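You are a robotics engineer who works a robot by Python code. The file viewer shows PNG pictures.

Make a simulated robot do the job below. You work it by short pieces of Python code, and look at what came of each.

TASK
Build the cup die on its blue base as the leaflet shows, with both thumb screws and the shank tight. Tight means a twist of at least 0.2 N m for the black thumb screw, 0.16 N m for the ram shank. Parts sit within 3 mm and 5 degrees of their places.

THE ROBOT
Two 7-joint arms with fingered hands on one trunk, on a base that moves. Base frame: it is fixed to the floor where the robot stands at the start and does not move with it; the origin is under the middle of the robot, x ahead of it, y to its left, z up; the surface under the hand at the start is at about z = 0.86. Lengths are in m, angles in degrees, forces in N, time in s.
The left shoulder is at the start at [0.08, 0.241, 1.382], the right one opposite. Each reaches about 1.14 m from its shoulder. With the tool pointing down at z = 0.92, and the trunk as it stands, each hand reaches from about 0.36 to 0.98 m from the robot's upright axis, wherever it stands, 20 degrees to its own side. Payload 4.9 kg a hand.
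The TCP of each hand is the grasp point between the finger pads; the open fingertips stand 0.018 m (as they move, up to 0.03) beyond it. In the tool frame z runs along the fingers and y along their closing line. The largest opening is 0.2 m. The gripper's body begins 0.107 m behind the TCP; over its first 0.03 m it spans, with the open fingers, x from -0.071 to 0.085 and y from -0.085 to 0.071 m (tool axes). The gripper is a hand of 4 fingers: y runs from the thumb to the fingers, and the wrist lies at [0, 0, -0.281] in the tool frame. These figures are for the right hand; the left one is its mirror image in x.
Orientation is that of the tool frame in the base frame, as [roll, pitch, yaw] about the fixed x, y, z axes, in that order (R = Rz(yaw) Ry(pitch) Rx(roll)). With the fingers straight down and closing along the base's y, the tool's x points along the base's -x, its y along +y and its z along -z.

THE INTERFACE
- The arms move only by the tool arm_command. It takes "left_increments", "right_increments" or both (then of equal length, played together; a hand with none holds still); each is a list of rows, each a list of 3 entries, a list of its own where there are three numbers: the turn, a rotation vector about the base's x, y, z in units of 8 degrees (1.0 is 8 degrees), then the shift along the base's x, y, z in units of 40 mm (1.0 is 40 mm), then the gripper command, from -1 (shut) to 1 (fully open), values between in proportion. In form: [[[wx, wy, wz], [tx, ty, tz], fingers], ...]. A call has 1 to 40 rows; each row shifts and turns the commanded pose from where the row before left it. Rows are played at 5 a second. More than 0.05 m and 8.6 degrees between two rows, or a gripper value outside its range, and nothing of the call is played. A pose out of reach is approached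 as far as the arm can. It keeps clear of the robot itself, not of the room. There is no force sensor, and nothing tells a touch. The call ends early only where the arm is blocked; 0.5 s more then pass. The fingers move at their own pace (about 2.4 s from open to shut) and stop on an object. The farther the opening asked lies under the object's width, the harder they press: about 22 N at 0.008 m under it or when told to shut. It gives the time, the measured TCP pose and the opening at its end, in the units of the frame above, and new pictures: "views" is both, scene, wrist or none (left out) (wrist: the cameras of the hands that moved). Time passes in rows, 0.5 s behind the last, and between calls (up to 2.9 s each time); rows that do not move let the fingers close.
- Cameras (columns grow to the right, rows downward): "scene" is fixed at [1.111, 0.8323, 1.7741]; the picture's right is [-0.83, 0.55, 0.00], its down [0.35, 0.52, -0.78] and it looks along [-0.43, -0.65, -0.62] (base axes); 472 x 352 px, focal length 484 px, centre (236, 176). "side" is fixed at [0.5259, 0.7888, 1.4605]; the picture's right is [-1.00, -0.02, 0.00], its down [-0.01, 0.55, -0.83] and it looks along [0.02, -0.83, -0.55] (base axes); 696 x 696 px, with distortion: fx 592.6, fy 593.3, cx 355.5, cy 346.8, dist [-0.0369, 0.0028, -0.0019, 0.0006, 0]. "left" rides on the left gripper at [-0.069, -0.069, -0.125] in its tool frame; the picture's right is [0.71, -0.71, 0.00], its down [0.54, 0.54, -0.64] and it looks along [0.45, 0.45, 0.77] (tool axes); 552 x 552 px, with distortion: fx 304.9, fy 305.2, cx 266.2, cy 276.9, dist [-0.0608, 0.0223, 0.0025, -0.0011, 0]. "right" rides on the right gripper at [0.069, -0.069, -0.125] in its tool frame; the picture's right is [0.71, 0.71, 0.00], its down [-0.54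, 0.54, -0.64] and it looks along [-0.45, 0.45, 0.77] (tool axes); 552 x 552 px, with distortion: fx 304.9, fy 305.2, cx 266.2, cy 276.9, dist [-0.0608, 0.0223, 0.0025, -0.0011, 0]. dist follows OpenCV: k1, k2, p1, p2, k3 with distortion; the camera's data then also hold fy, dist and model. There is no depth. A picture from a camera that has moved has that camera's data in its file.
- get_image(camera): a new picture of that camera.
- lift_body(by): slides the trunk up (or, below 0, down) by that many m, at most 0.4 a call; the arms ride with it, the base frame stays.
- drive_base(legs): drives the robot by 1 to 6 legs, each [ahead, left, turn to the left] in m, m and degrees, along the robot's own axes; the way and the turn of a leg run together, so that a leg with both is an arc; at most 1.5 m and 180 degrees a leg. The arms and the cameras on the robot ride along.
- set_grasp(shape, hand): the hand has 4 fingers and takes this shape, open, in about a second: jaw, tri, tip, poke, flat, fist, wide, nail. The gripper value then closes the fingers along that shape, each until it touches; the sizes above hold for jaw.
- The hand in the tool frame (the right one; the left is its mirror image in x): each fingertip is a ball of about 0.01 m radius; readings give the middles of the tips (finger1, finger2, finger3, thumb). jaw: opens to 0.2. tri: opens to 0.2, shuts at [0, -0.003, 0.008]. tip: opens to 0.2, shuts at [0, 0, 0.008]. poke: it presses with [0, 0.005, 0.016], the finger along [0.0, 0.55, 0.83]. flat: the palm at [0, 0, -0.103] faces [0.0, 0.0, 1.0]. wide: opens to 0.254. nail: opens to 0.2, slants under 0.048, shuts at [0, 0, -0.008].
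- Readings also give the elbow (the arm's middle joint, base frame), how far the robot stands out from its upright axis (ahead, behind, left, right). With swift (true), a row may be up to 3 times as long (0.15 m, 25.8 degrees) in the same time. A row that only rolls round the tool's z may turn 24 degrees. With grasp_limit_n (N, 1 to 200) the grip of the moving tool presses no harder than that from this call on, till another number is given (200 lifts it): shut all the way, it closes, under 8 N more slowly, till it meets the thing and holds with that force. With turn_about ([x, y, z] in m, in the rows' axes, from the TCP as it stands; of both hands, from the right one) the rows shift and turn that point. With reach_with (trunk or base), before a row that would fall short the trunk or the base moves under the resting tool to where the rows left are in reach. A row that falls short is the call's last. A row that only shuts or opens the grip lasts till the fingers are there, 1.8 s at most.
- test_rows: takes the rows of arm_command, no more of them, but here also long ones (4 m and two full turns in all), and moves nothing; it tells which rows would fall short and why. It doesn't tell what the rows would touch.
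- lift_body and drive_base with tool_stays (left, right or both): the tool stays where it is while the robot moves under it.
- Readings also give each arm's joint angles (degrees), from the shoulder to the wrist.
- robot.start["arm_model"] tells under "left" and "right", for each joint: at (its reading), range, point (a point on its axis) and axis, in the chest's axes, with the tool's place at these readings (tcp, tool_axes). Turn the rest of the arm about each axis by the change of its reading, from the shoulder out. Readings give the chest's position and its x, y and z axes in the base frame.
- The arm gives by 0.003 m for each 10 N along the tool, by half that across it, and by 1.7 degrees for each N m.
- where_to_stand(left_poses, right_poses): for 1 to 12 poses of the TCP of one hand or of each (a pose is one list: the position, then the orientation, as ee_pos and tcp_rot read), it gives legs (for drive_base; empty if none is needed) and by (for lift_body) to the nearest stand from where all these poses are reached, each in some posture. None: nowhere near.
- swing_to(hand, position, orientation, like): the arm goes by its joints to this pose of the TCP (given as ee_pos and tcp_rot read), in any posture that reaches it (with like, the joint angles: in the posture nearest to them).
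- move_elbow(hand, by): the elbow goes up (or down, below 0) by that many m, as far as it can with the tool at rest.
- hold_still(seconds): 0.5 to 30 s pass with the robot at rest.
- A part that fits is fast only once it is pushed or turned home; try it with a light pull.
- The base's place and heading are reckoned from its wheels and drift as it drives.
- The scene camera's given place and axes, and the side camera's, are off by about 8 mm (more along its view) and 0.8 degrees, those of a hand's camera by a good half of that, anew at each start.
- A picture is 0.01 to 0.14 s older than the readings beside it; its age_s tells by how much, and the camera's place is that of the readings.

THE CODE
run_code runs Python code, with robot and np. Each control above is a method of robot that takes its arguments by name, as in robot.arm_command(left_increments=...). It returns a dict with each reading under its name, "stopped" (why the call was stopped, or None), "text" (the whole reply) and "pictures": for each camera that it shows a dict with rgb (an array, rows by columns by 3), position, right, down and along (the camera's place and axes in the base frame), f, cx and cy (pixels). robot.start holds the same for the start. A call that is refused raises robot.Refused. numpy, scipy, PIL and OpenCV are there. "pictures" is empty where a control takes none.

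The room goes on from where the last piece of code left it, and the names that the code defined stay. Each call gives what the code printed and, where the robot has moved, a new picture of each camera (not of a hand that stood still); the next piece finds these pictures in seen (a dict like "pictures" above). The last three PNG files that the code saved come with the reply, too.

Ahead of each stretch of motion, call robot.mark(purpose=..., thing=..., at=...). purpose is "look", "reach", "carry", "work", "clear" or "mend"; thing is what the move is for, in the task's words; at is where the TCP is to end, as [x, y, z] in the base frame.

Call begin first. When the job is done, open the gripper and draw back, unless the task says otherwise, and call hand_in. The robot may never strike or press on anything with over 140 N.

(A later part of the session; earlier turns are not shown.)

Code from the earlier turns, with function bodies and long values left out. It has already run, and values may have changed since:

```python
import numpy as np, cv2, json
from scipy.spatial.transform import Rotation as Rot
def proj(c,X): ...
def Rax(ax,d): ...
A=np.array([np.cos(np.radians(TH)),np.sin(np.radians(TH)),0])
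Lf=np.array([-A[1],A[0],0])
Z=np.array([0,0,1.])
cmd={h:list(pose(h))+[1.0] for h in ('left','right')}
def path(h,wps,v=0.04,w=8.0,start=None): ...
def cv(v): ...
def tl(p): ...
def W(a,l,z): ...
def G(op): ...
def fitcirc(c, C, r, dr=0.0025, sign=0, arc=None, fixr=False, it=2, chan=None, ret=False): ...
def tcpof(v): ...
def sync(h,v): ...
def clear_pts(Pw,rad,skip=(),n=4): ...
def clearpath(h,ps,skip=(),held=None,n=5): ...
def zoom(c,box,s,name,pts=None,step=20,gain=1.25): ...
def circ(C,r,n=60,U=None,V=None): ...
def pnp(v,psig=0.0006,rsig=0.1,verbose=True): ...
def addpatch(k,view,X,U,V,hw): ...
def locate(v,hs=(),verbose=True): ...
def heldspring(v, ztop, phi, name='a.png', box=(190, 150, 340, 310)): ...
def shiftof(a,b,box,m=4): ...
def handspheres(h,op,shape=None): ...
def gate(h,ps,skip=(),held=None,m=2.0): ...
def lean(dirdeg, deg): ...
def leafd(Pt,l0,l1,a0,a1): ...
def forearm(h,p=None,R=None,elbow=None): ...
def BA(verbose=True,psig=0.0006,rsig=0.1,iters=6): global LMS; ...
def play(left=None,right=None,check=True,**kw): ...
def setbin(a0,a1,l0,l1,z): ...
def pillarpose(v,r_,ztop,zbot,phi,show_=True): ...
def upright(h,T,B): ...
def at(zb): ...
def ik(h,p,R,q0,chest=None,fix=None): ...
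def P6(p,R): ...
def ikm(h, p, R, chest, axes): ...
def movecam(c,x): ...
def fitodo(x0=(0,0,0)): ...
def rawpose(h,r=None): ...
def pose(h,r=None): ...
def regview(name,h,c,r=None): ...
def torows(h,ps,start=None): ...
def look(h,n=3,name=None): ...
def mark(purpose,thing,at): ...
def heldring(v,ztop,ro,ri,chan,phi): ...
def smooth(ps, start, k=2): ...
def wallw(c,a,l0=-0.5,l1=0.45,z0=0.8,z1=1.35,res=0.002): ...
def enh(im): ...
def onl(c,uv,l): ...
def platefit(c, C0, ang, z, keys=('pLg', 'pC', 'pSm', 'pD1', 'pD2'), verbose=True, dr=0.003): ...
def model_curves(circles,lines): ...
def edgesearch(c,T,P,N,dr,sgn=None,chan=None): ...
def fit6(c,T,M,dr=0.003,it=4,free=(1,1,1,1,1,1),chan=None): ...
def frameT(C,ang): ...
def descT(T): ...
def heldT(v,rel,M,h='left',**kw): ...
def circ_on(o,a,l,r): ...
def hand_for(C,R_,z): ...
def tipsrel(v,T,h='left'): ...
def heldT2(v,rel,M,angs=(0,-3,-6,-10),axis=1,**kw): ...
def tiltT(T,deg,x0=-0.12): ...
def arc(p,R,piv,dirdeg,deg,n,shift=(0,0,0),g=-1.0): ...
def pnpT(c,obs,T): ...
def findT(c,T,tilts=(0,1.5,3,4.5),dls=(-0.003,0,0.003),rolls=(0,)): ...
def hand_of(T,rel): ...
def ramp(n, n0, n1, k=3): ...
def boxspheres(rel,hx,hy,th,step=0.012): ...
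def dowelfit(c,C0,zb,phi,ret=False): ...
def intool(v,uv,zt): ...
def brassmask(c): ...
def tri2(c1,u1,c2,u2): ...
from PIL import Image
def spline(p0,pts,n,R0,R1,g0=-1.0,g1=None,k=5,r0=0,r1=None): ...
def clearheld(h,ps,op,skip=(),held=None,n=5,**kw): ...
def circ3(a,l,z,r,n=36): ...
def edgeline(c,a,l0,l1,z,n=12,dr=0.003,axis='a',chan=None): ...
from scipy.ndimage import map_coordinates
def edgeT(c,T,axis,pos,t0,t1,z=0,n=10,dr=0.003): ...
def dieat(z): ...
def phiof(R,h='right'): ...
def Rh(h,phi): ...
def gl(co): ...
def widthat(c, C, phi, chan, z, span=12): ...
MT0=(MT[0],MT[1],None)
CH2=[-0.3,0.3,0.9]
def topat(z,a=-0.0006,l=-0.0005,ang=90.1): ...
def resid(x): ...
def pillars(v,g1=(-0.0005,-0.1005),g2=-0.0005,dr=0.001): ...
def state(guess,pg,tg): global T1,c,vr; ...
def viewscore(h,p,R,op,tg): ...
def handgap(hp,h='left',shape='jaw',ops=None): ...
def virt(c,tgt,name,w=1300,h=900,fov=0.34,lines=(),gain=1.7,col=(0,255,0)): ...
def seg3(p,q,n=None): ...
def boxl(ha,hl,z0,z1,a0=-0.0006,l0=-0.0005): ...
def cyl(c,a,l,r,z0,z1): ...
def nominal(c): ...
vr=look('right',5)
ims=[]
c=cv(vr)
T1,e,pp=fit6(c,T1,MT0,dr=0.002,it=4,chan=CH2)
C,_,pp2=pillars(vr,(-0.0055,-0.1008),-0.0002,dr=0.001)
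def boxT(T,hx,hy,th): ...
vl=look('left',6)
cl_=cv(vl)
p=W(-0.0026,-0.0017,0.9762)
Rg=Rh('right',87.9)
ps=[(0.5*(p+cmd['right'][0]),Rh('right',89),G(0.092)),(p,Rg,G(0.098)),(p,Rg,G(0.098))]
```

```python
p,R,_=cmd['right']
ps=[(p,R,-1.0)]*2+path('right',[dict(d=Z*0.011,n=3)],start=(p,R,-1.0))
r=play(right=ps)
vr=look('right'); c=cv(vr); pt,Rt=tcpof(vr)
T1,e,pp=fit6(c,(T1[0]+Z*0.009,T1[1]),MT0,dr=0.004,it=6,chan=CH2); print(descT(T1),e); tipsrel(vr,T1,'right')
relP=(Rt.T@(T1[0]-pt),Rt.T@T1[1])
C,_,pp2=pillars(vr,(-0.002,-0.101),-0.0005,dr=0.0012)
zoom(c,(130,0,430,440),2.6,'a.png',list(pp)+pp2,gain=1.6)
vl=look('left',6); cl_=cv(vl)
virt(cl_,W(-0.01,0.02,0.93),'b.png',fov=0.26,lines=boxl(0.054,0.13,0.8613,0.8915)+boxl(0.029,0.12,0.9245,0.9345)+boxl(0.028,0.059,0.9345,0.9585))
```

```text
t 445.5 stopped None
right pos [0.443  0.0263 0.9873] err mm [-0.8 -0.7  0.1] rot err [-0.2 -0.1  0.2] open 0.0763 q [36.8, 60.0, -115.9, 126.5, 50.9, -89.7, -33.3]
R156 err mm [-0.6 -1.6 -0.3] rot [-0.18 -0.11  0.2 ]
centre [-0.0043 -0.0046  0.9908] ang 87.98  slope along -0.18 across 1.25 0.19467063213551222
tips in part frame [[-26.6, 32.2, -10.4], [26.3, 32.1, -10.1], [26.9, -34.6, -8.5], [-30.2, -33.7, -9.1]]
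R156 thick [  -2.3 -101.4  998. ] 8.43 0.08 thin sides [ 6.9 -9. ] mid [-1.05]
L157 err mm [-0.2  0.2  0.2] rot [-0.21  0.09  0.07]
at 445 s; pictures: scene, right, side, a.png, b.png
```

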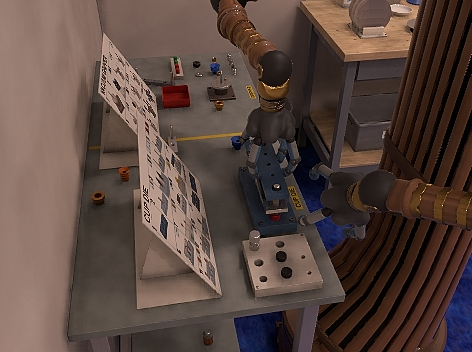

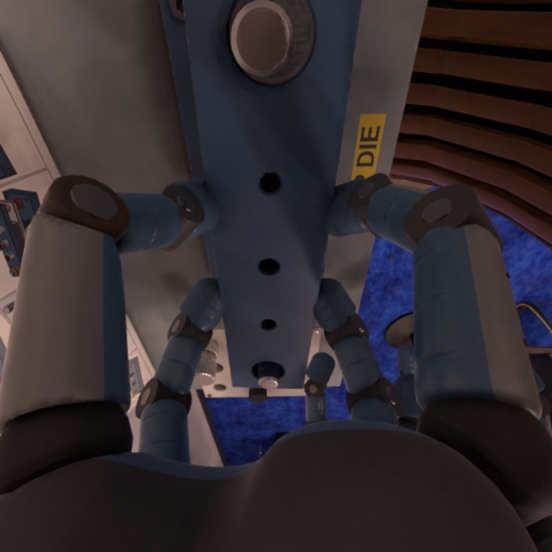

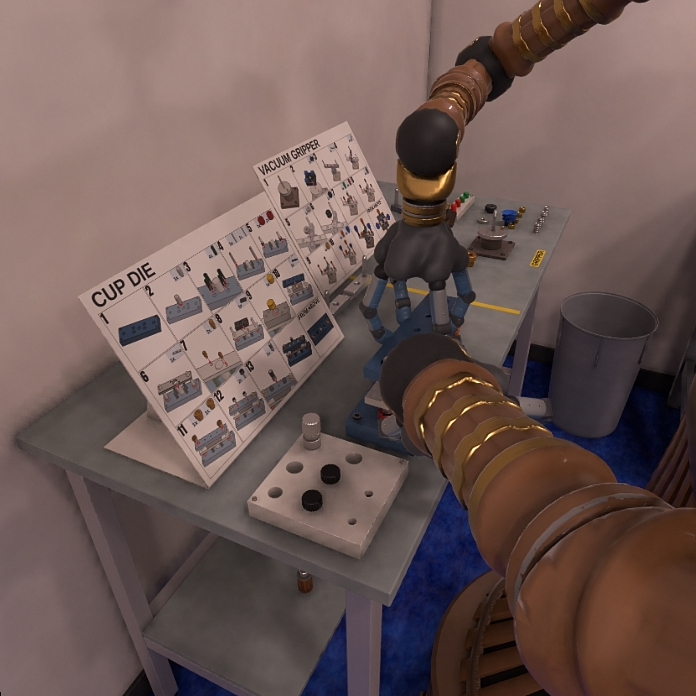

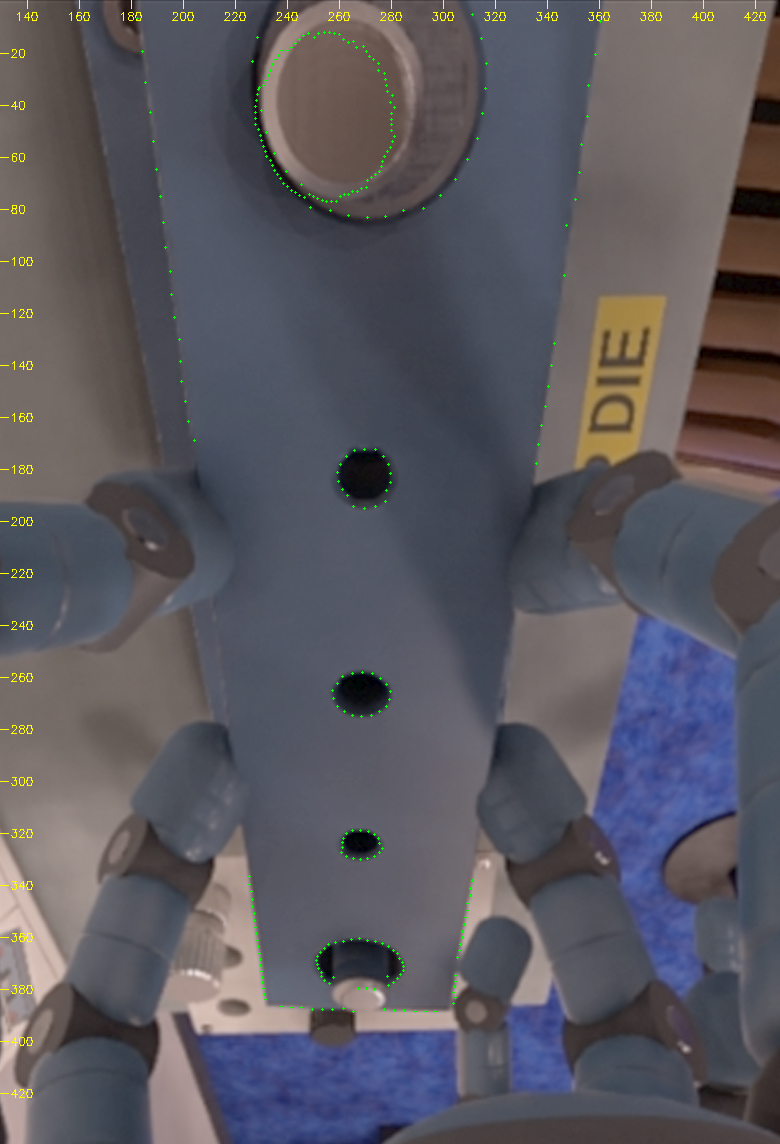

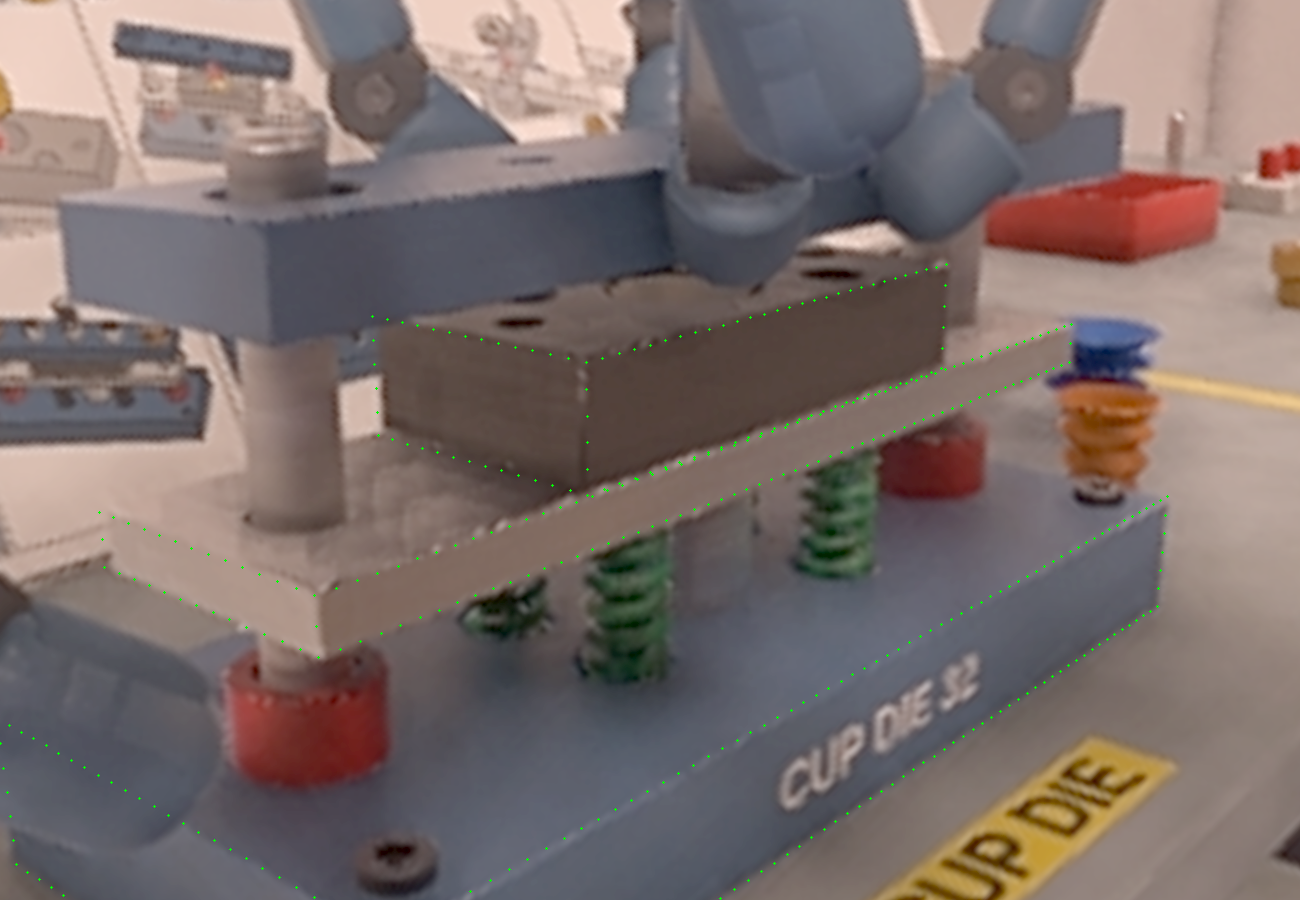

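```python
sync('right',vr)
# keep the hand's own tilt except for half of the measured roll
p1,R1=topat(0.987,-0.0007,-0.0006,90.05); p2,_=topat(0.9822,-0.0007,-0.0006,90.05)
print(np.round((tl(p1)-tl(cmd['right'][0]))*1000,1),np.degrees(Rot.from_matrix(R1@cmd['right'][1].T).as_rotvec()))
r=play(right=path('right',[dict(p=p1,R=R1,n=3),dict(p=p2,n=2)]))
def heldstate():
    global vr,c,T1,relP
    vr=look('right'); c=cv(vr)
    T1,relP,pp=heldT(vr,relP,MT0,h='right',dr=0.002,it=4,chan=CH2); tipsrel(vr,T1,'right')
    C,_,pp2=pillars(vr,(-0.0012,-0.1008),-0.0007,dr=0.001)
    for x in (0.1,-0.1): print(x,np.round(tl(T1[0]+T1[1][:,0]*x)*1000,1))
    zoom(c,(130,0,430,440),2.6,'a.png',list(pp)+pp2,gain=1.6)
heldstate()
vl=look('left',6); cl_=cv(vl)
virt(cl_,W(-0.01,0.02,0.93),'b.png',fov=0.26,lines=boxT(T1,0.125,0.0285,0.019))
```

```text
[ 3.6  4.  -3.8] [-0.3753 -1.2084  2.0669]
t 447.4 stopped None
right pos [0.4493 0.0287 0.9798] err mm [1.7 0.8 1.5] rot err [ 0.2 -0.3  0. ] open 0.0762 q [36.1, 60.1, -116.8, 125.9, 49.0, -88.5, -34.5]
R158 err mm [1.  0.8 1.4] rot [ 0.16 -0.16 -0.07]
centre [0.0006 0.001  0.9831] ang 89.88  slope along 0.17 across 0.86 fit 0.26 in tool [ 0.9  0.2 -3.4] moved [-0.7  0.4  0.5] [ 0.93  0.04 -0.1 ]
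tips in part frame [[-27.5, 32.2, -10.5], [28.3, 32.4, -10.4], [26.2, -34.5, -7.4], [-30.9, -33.7, -8.1]]
R158 thick [  -1.8 -100.3  998. ] 8.48 0.06 thin sides [ 6.7 -9.1] mid [-1.2]
0.1 [  0.8 101.  983.4]
-0.1 [  0.4 -99.  982.8]
L159 err mm [-0.2  0.2  0.2] rot [-0.21  0.09  0.07]
at 447 s; pictures: scene, right, side, a.png, b.png
```

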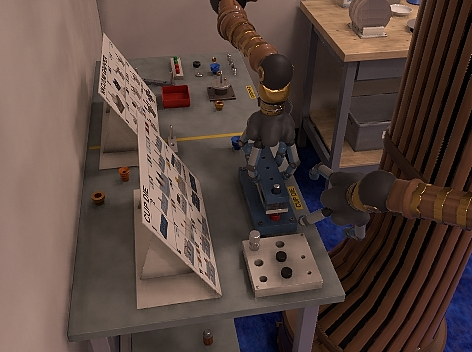

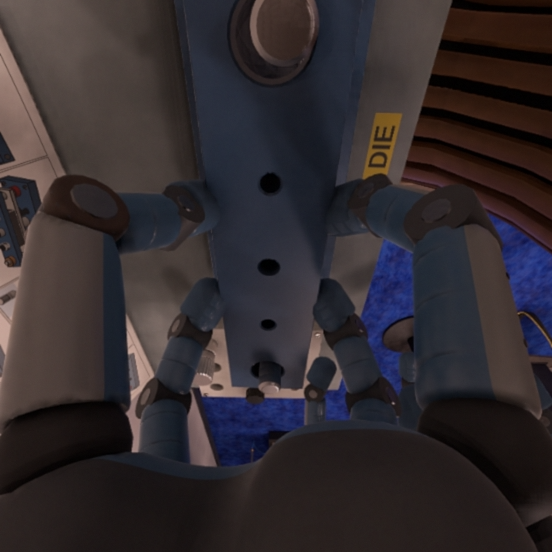

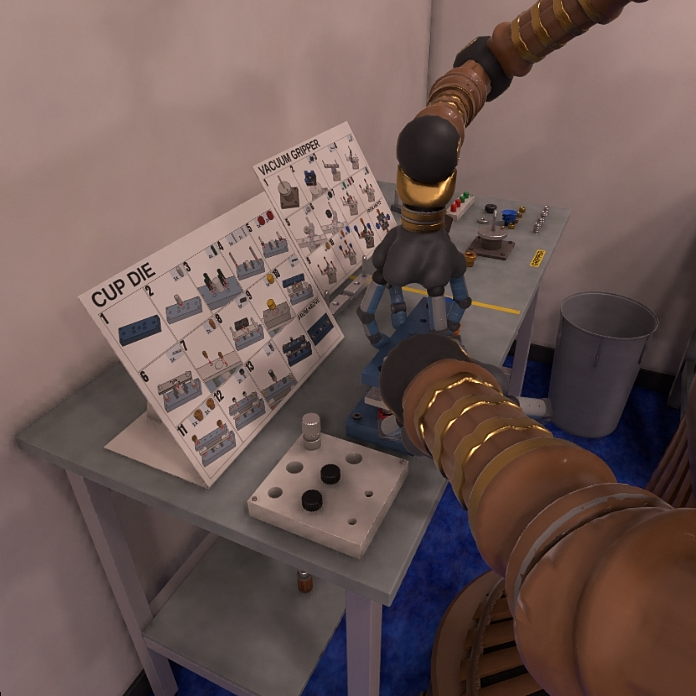

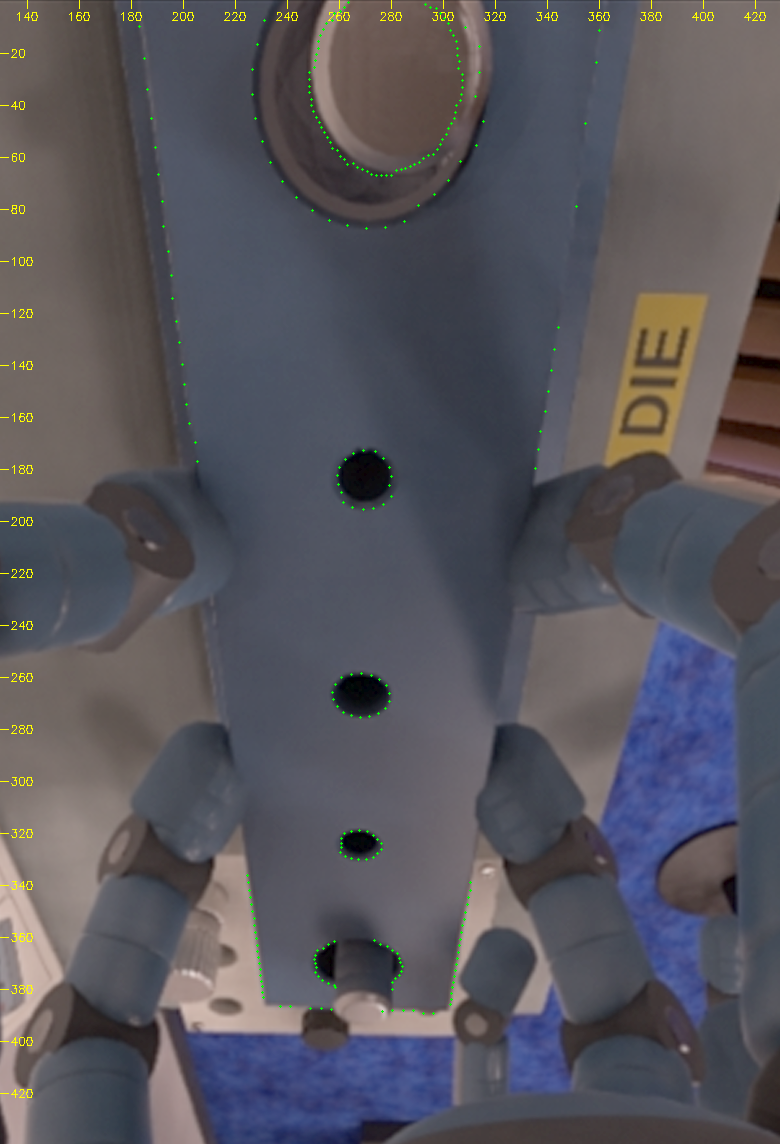

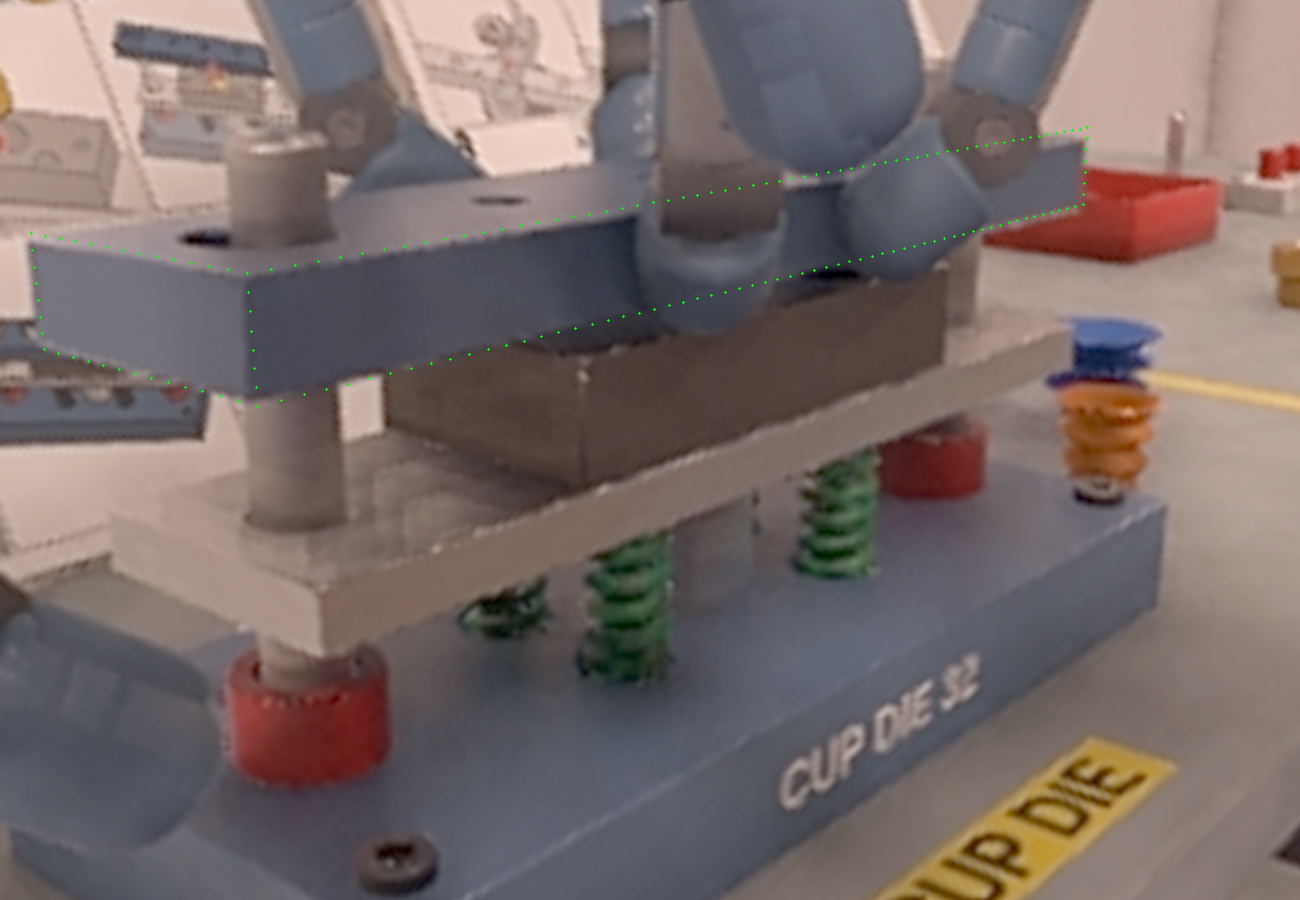

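```python
def pillars(v,g1=(-0.001,-0.1008),g2=-0.0007,dr=0.001):
    c=cv(v); img=cv2.GaussianBlur(c['rgb'].astype(np.float32).mean(2),(0,0),0.8)
    t=np.radians(np.arange(0,360,6)); D=np.cos(t)[:,None]*A+np.sin(t)[:,None]*Lf; best=(-1e9,)
    for da in np.arange(-0.004,0.0041,0.0002):
        for dl in np.arange(-0.003,0.0031,0.0002):
            C=W(g1[0]+da,g1[1]+dl,0.998); ui=proj(c,C+D*0.0077); uo=proj(c,C+D*0.0087); ok=(uo[:,1]>1)
            s=np.clip(map_coordinates(img,[uo[ok,1],uo[ok,0]],order=1)-map_coordinates(img,[ui[ok,1],ui[ok,0]],order=1),-15,15).sum()/60
            if s>best[0]: best=(s,C)
    C,r_,e,pp1=fitcirc(c,best[1],0.0082,0.0006,arc=(0,360),it=2,ret=True,sign=1,fixr=True)
    e1,u3=edgeline(c,g2+0.008,0.099,0.099,0.992,n=1,dr=0.0018); e2,u4=edgeline(c,g2-0.008,0.099,0.099,0.992,n=1,dr=0.0018)
    print(v,'thick',np.round(tl(C)*1000,1),round(e*1000,2),'thin sides',np.round(np.r_[e1,e2]*1000,1),'mid',np.round((e1+e2)*500,2))
    return C,(e1+e2)[0]/2,list(pp1)+u3+u4
pillars('R156');C,th,pp2=pillars(vr)
zoom(c,(215,0,335,100),6,'a.png',pp2,gain=1.7)
eb,u1=edgeline(c,0.0534,-0.12,-0.06,0.8915,chan=[1,0,-0.6],n=8); print('base back edge',np.round(eb*1000,1))
for v_ in ('R143','R144','R155'): print(v_,np.round(edgeline(cv(v_),0.0534,-0.11,-0.06,0.8915,chan=[1,0,-0.6],n=6)[0]*1000,1))
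```

```text
R156 thick [  -4.7 -103.   998. ] 0.03 thin sides [ 6.9 -9. ] mid [-1.03]
R158 thick [  -3.6 -101.9  998. ] 0.02 thin sides [ 6.7 -9.1] mid [-1.21]
base back edge [50.6 54.2 54.  53.8 53.7 50.6 53.9 53.7]
R143 [54.3 54.6 54.6 54.5 54.1 54.3]
R144 [53.6 53.6 53.7 53.5 53.6 53.9]
R155 [53.5 53.5 53.7 53.8 53.7 53.7]
at 447 s; pictures: a.png
```

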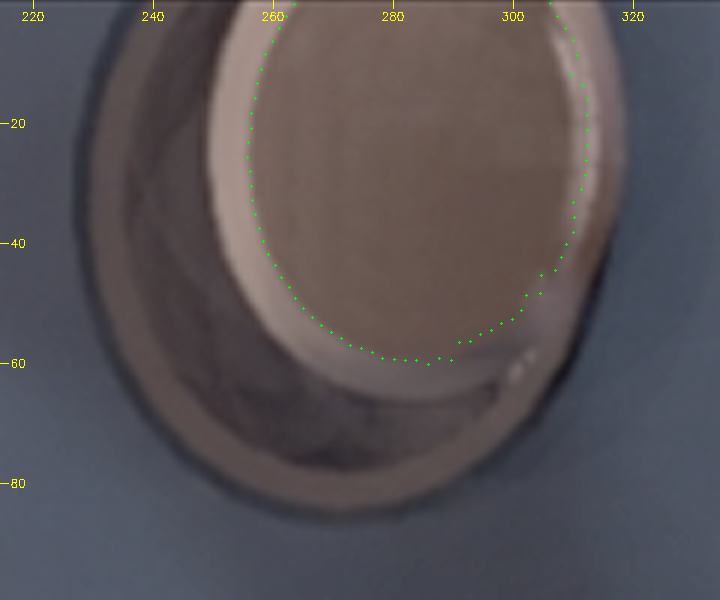

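```python
p,R,_=cmd['right']
R1=Rax(Z,0.1)@Rax(Lf,-0.4)@R
print('roll check',descT((T1[0],Rax(Z,0.1)@Rax(Lf,-0.4)@T1[1])))
r=play(right=path('right',[dict(p=p-A*0.00105-Lf*0.0016-Z*0.001,R=R1,n=2),dict(d=-Z*0.0019,n=2)]))
heldstate(); print('base back edge',np.round(edgeline(c,0.0534,-0.11,-0.06,0.8915,chan=[1,0,-0.6],n=6,dr=0.002)[0]*1000,1))
vl=look('left',6); cl_=cv(vl)
virt(cl_,W(-0.01,0.02,0.93),'b.png',fov=0.26)
```

```text
roll check centre [0.0006 0.001  0.9831] ang 89.98  slope along 0.17 across 0.46
t 449.3 stopped None
right pos [0.4472 0.0274 0.9758] err mm [1.2 0.5 0.4] rot err [ 0.1 -0.   0.2] open 0.0762 q [36.3, 60.2, -117.5, 126.1, 48.3, -88.4, -34.5]
R160 err mm [0.3 0.5 0.6] rot [ 0.03 -0.04  0.2 ]
centre [-0.0012 -0.0011  0.9795] ang 90.17  slope along -0.07 across 0.43 fit 0.24 in tool [ 1.   0.1 -3.5] moved [ 0.  -0.1 -0.1] [-0.09  0.06 -0.08]
tips in part frame [[-27.4, 32.3, -10.5], [28.3, 32.6, -10.4], [26.4, -34.4, -7.5], [-30.7, -33.6, -8.2]]
R160 thick [  -3.9 -101.5  998. ] 0.03 thin sides [ 5.6 -9.4] mid [-1.9]
0.1 [ -1.5  98.9 979.4]
-0.1 [  -0.9 -101.1  979.6]
base back edge [53.1 53.  53.3 53.  53.1 53.1]
L161 err mm [-0.2  0.2  0.2] rot [-0.21  0.09  0.07]
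at 449 s; pictures: scene, side, a.png, b.png
```

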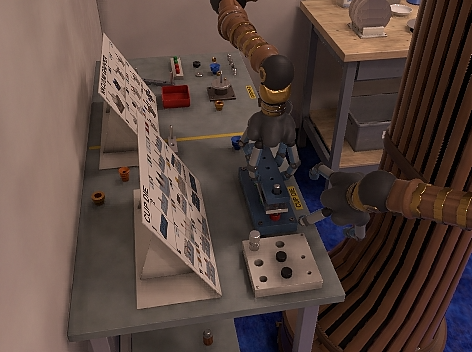

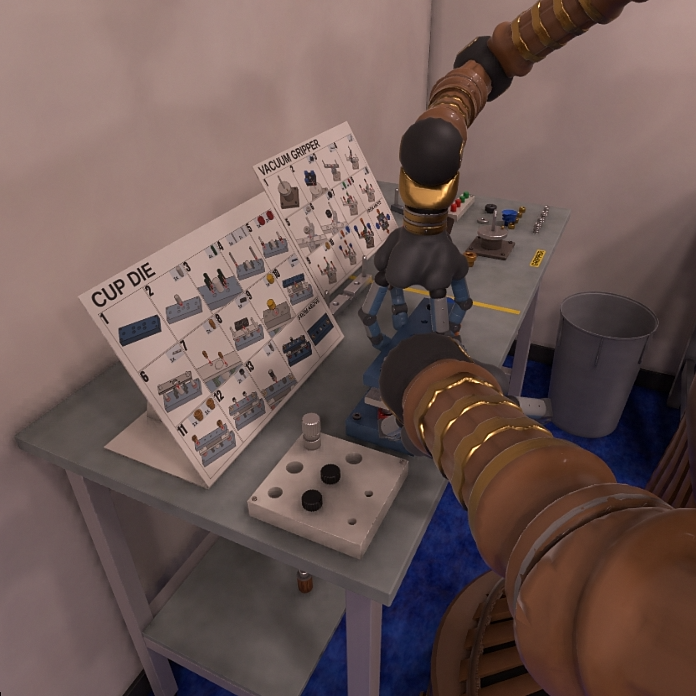

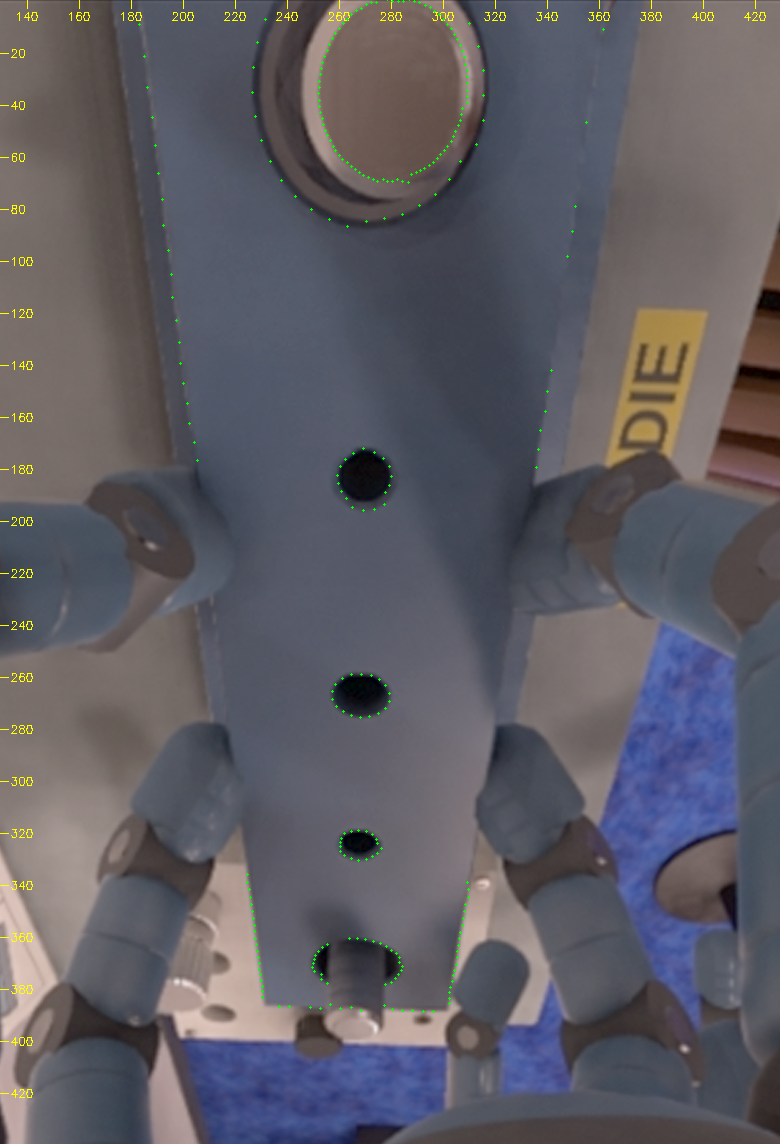

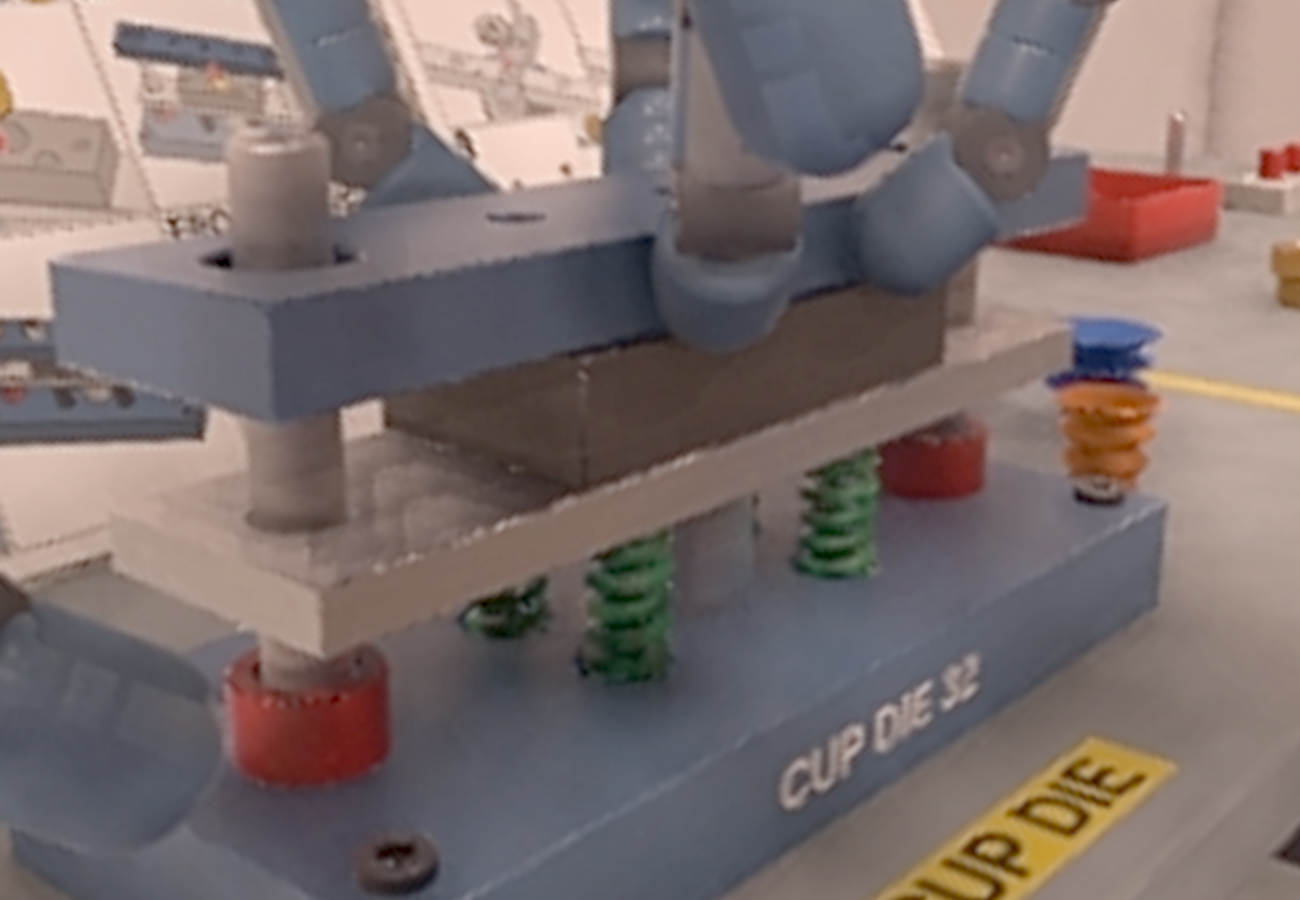

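```python
p,R,_=cmd['right']
p1=p-Z*0.0012+Lf*0.0002
ps=[(p1,R,-1.0),(p1,R,-1.0),(p1,R,G(0.102)),(p1,R,G(0.102))]
r=play(right=ps)
state((-0.001,-0.001,90.1),(-0.003,-0.1012),-0.0012); print('base back edge',np.round(edgeline(c,0.0534,-0.11,-0.06,0.8915,chan=[1,0,-0.6],n=6,dr=0.002)[0]*1000,1))
vl=look('left',6); cl_=cv(vl)
virt(cl_,W(-0.01,0.02,0.93),'b.png',fov=0.26)
```

```text
t 451.2 stopped None
right pos [0.4466 0.0281 0.9746] err mm [0.6 1.1 0.4] rot err [ 0.1 -0.1  0.2] open 0.1023 q [36.2, 60.1, -117.6, 125.8, 48.1, -88.2, -34.6]
R162 err mm [0.3 1.  0.7] rot [ 0.06 -0.13  0.19]
centre [-0.0001 -0.0021  0.9789] ang 88.44  slope along -0.54 across -0.33 0.2
tips in part frame [[-42.4, 41.1, -13.7], [42.3, 44.2, -12.7], [47.4, -41.6, -10.2], [-39.6, -43.9, -11.0]]
R162 thick [  -4.4 -101.4  998. ] 0.03 thin sides [ 7.2 -9. ] mid [-0.93]
0.1 [  2.6  97.9 978. ]
-0.1 [  -2.8 -102.   979.9]
base back edge [53.5 53.3 53.3 53.5 54.4 53.5]
L163 err mm [-0.3  0.3  0.2] rot [-0.26  0.09  0.08]
at 451 s; pictures: scene, right, side, a.png, b.png
```

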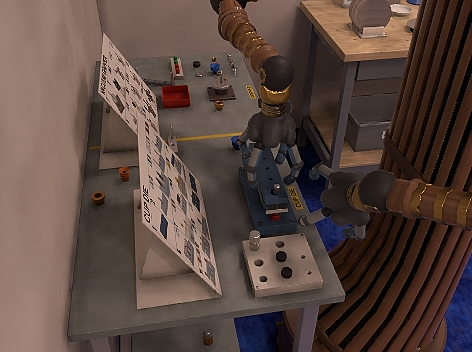

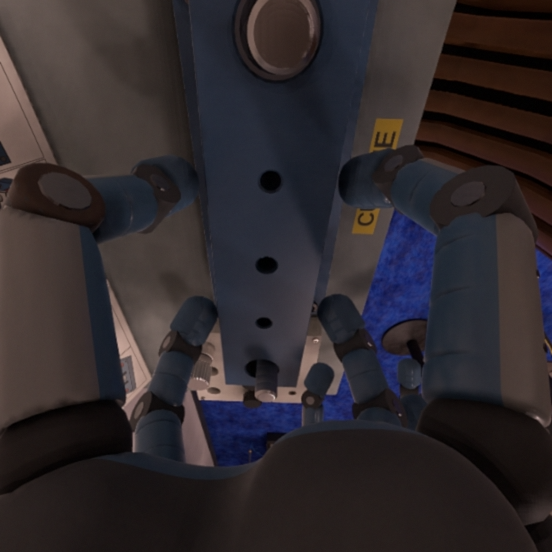

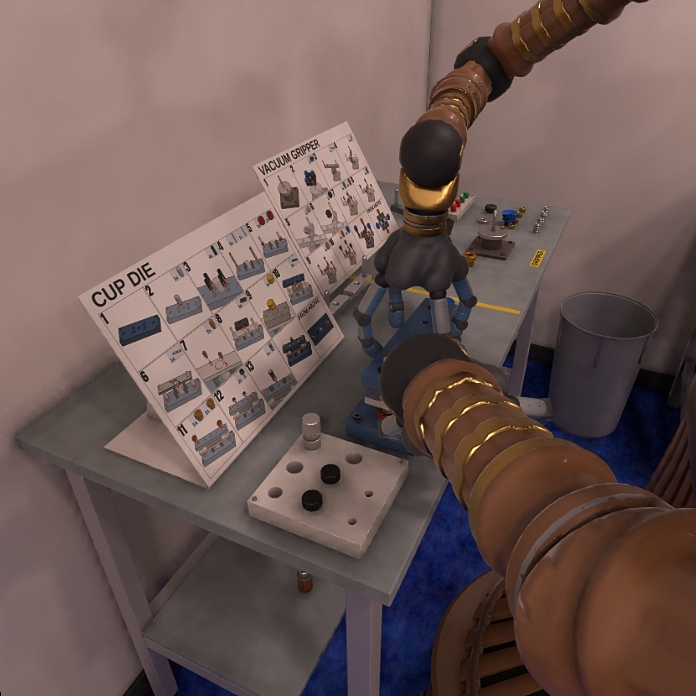

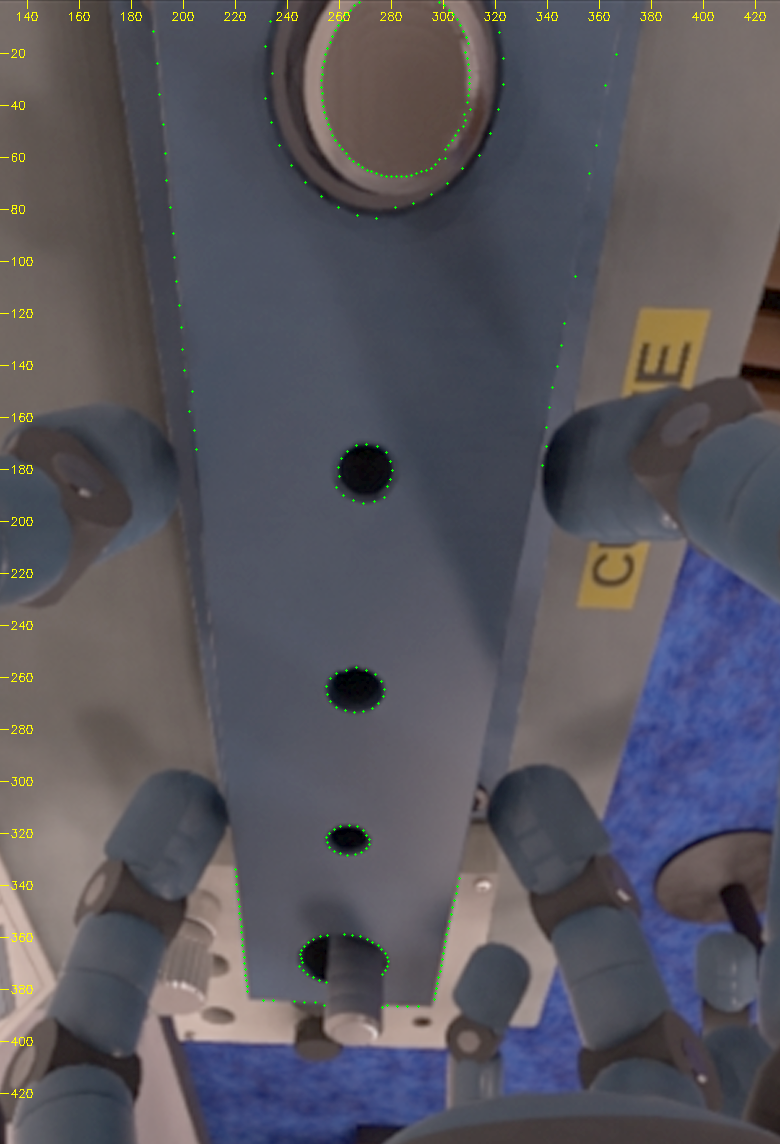

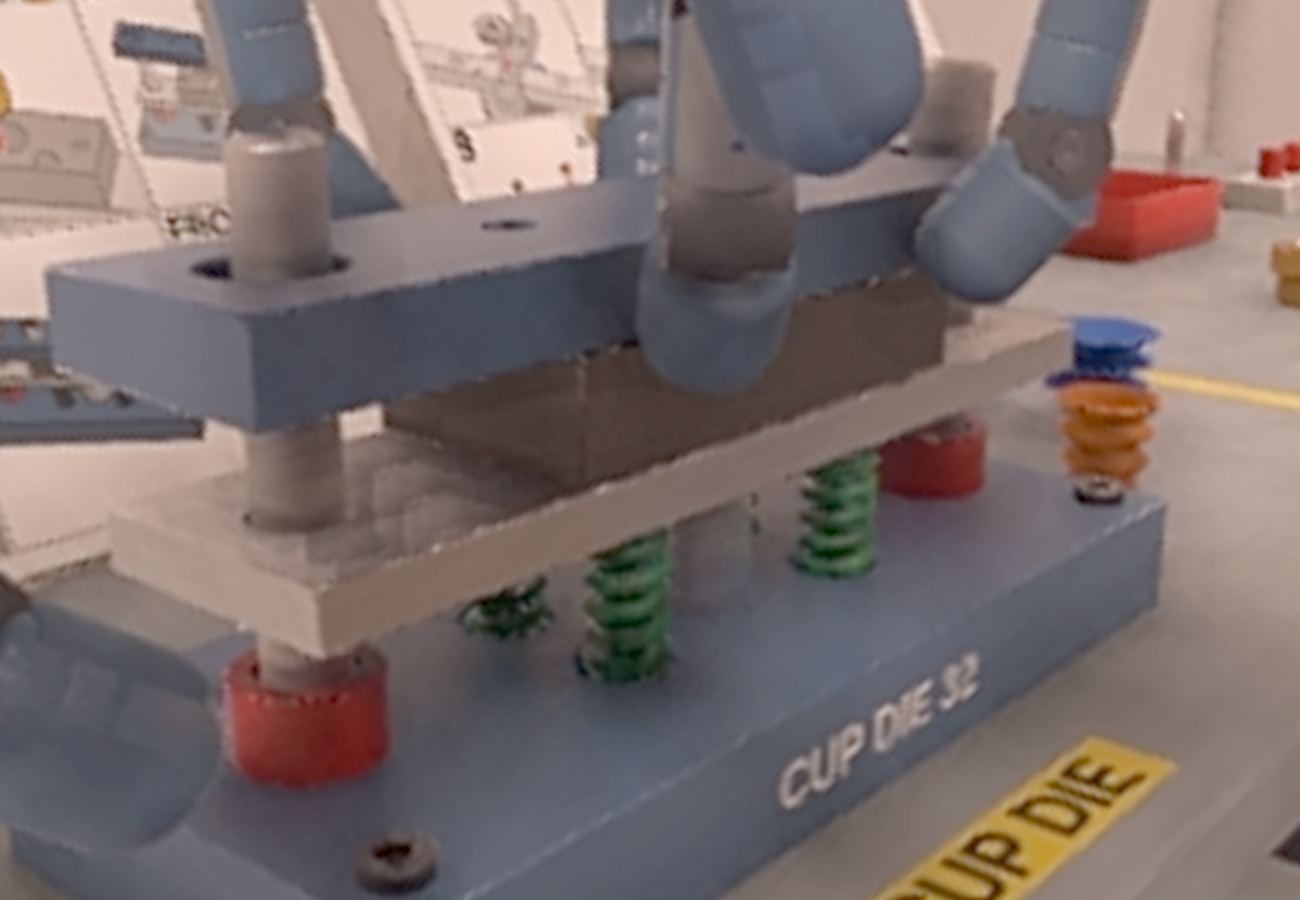

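```python
sync('right',vr)
p=np.r_[T1[0][:2],0.9758]; R=Rh('right',88.45)
ps=path('right',[dict(p=p,R=R,g=G(0.098),n=2)])+[(p,R,-1.0)]*2+path('right',[dict(d=Z*0.009,n=3)],start=(p,R,-1.0))
r=play(right=ps)
vr=look('right'); c=cv(vr); pt,Rt=tcpof(vr)
T1,e,pp=fit6(c,(T1[0]+Z*0.009,T1[1]),MT0,dr=0.004,it=6,chan=CH2); print(descT(T1),e); tipsrel(vr,T1,'right')
relP=(Rt.T@(T1[0]-pt),Rt.T@T1[1])
C,_,pp2=pillars(vr,(-0.004,-0.101),-0.0005)
zoom(c,(130,0,430,440),2.6,'a.png',list(pp)+pp2,gain=1.6)
```

```text
t 454.8 stopped None
right pos [0.4476 0.0241 0.9845] err mm [ 1.7 -1.5 -0.3] rot err [ 0.2  0.1 -0.4] open 0.074 q [36.8, 60.0, -115.9, 125.8, 51.1, -89.1, -34.0]
R164 err mm [ 1.4 -0.4 -0.6] rot [ 0.15  0.12 -0.33]
centre [-0.0003 -0.0023  0.9883] ang 86.38  slope along 0.16 across -0.70 0.19352647830454225
tips in part frame [[-27.7, 32.5, -9.6], [23.9, 33.1, -9.0], [27.2, -34.2, -10.0], [-29.7, -33.5, -10.3]]
R164 thick [  -4.3 -102.1  998. ] 0.04 thin sides [ 9.2 -6.8] mid [1.18]
at 455 s; pictures: scene, right, side, a.png
```

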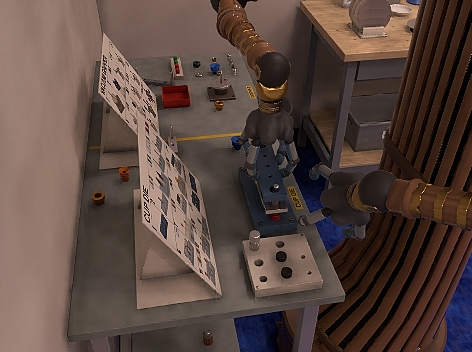

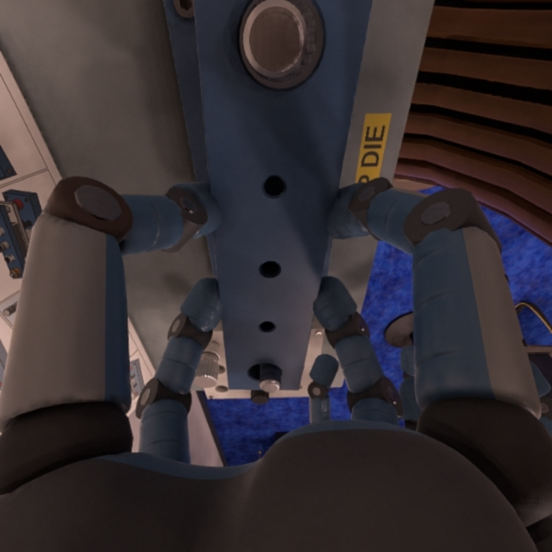

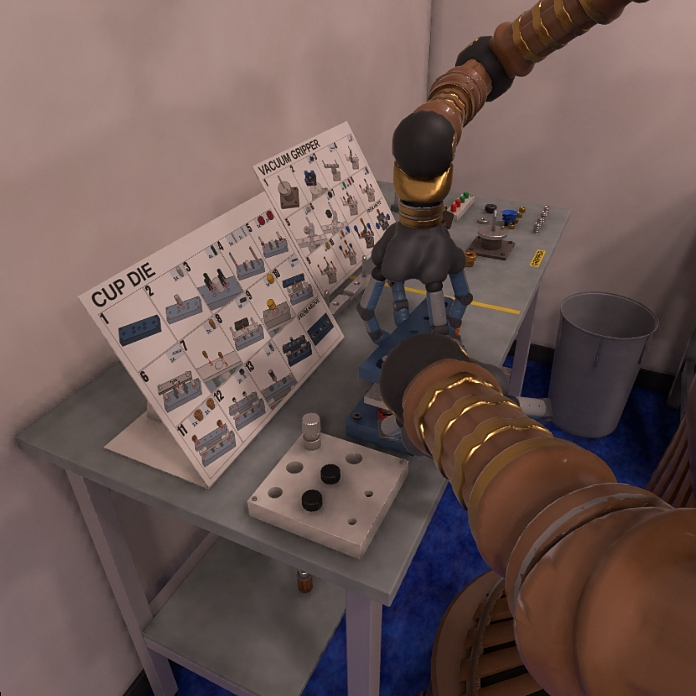

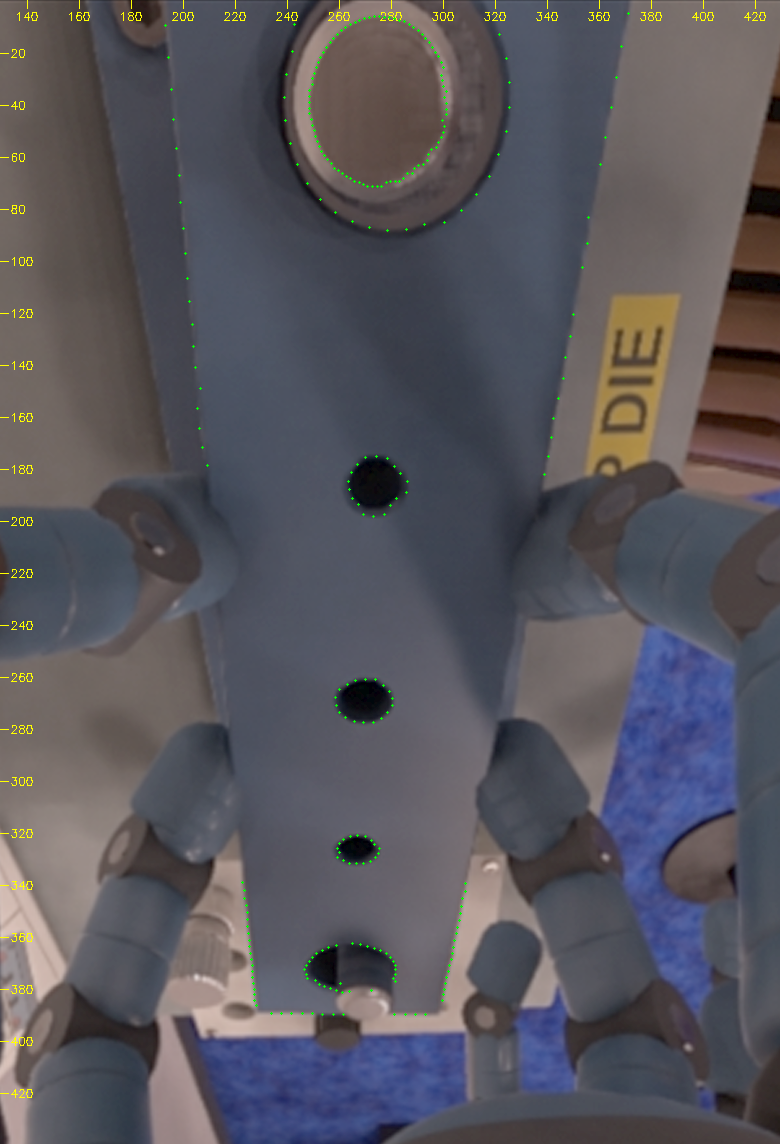

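```python
sync('right',vr)
p1,R1=topat(0.9875,-0.0008,-0.0003,92.0); p2,R2_=topat(0.9828,-0.0008,-0.0005,90.0)
ps=path('right',[dict(p=p1,R=R1,n=4),dict(hold=2),dict(p=p2,R=R2_,n=3)])
r=play(right=ps)
heldstate(); print('base back edge',np.round(edgeline(c,0.0534,-0.11,-0.06,0.8915,chan=[1,0,-0.6],n=6,dr=0.002)[0]*1000,1))
vl=look('left',6); cl_=cv(vl)
virt(cl_,W(-0.01,0.02,0.93),'b.png',fov=0.26,lines=boxl(0.054,0.13,0.8613,0.8915)+boxl(0.029,0.12,0.9245,0.9345)+boxl(0.028,0.059,0.9345,0.9585))
```

```text
t 457.5 stopped None
right pos [0.4483 0.027  0.98  ] err mm [1.  0.4 1.4] rot err [-0.1 -0.   0.3] open 0.074 q [35.9, 60.5, -116.1, 124.9, 52.0, -88.1, -37.6]
R165 err mm [-0.1  0.9  1.2] rot [-0.08 -0.04  0.32]
centre [-0.0008  0.0014  0.9834] ang 90.65  slope along -0.11 across 0.85 fit 0.27 in tool [ 0.2  1.8 -3.6] moved [-0.8  0.5  0.6] [0.92 0.05 0.34]
tips in part frame [[-29.5, 30.7, -10.8], [23.2, 32.9, -8.9], [25.9, -33.2, -10.0], [-30.8, -33.3, -9.3]]
R165 thick [  -1.3 -101.   998. ] 0.06 thin sides [ 7.5 -8. ] mid [-0.22]
0.1 [ -1.9 101.4 983.2]
-0.1 [  0.4 -98.6 983.6]
base back edge [54.1 54.1 54.2 54.4 54.1 54.5]
L166 err mm [-0.2  0.3  0.2] rot [-0.21  0.09  0.07]
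at 458 s; pictures: scene, right, side, a.png, b.png
```

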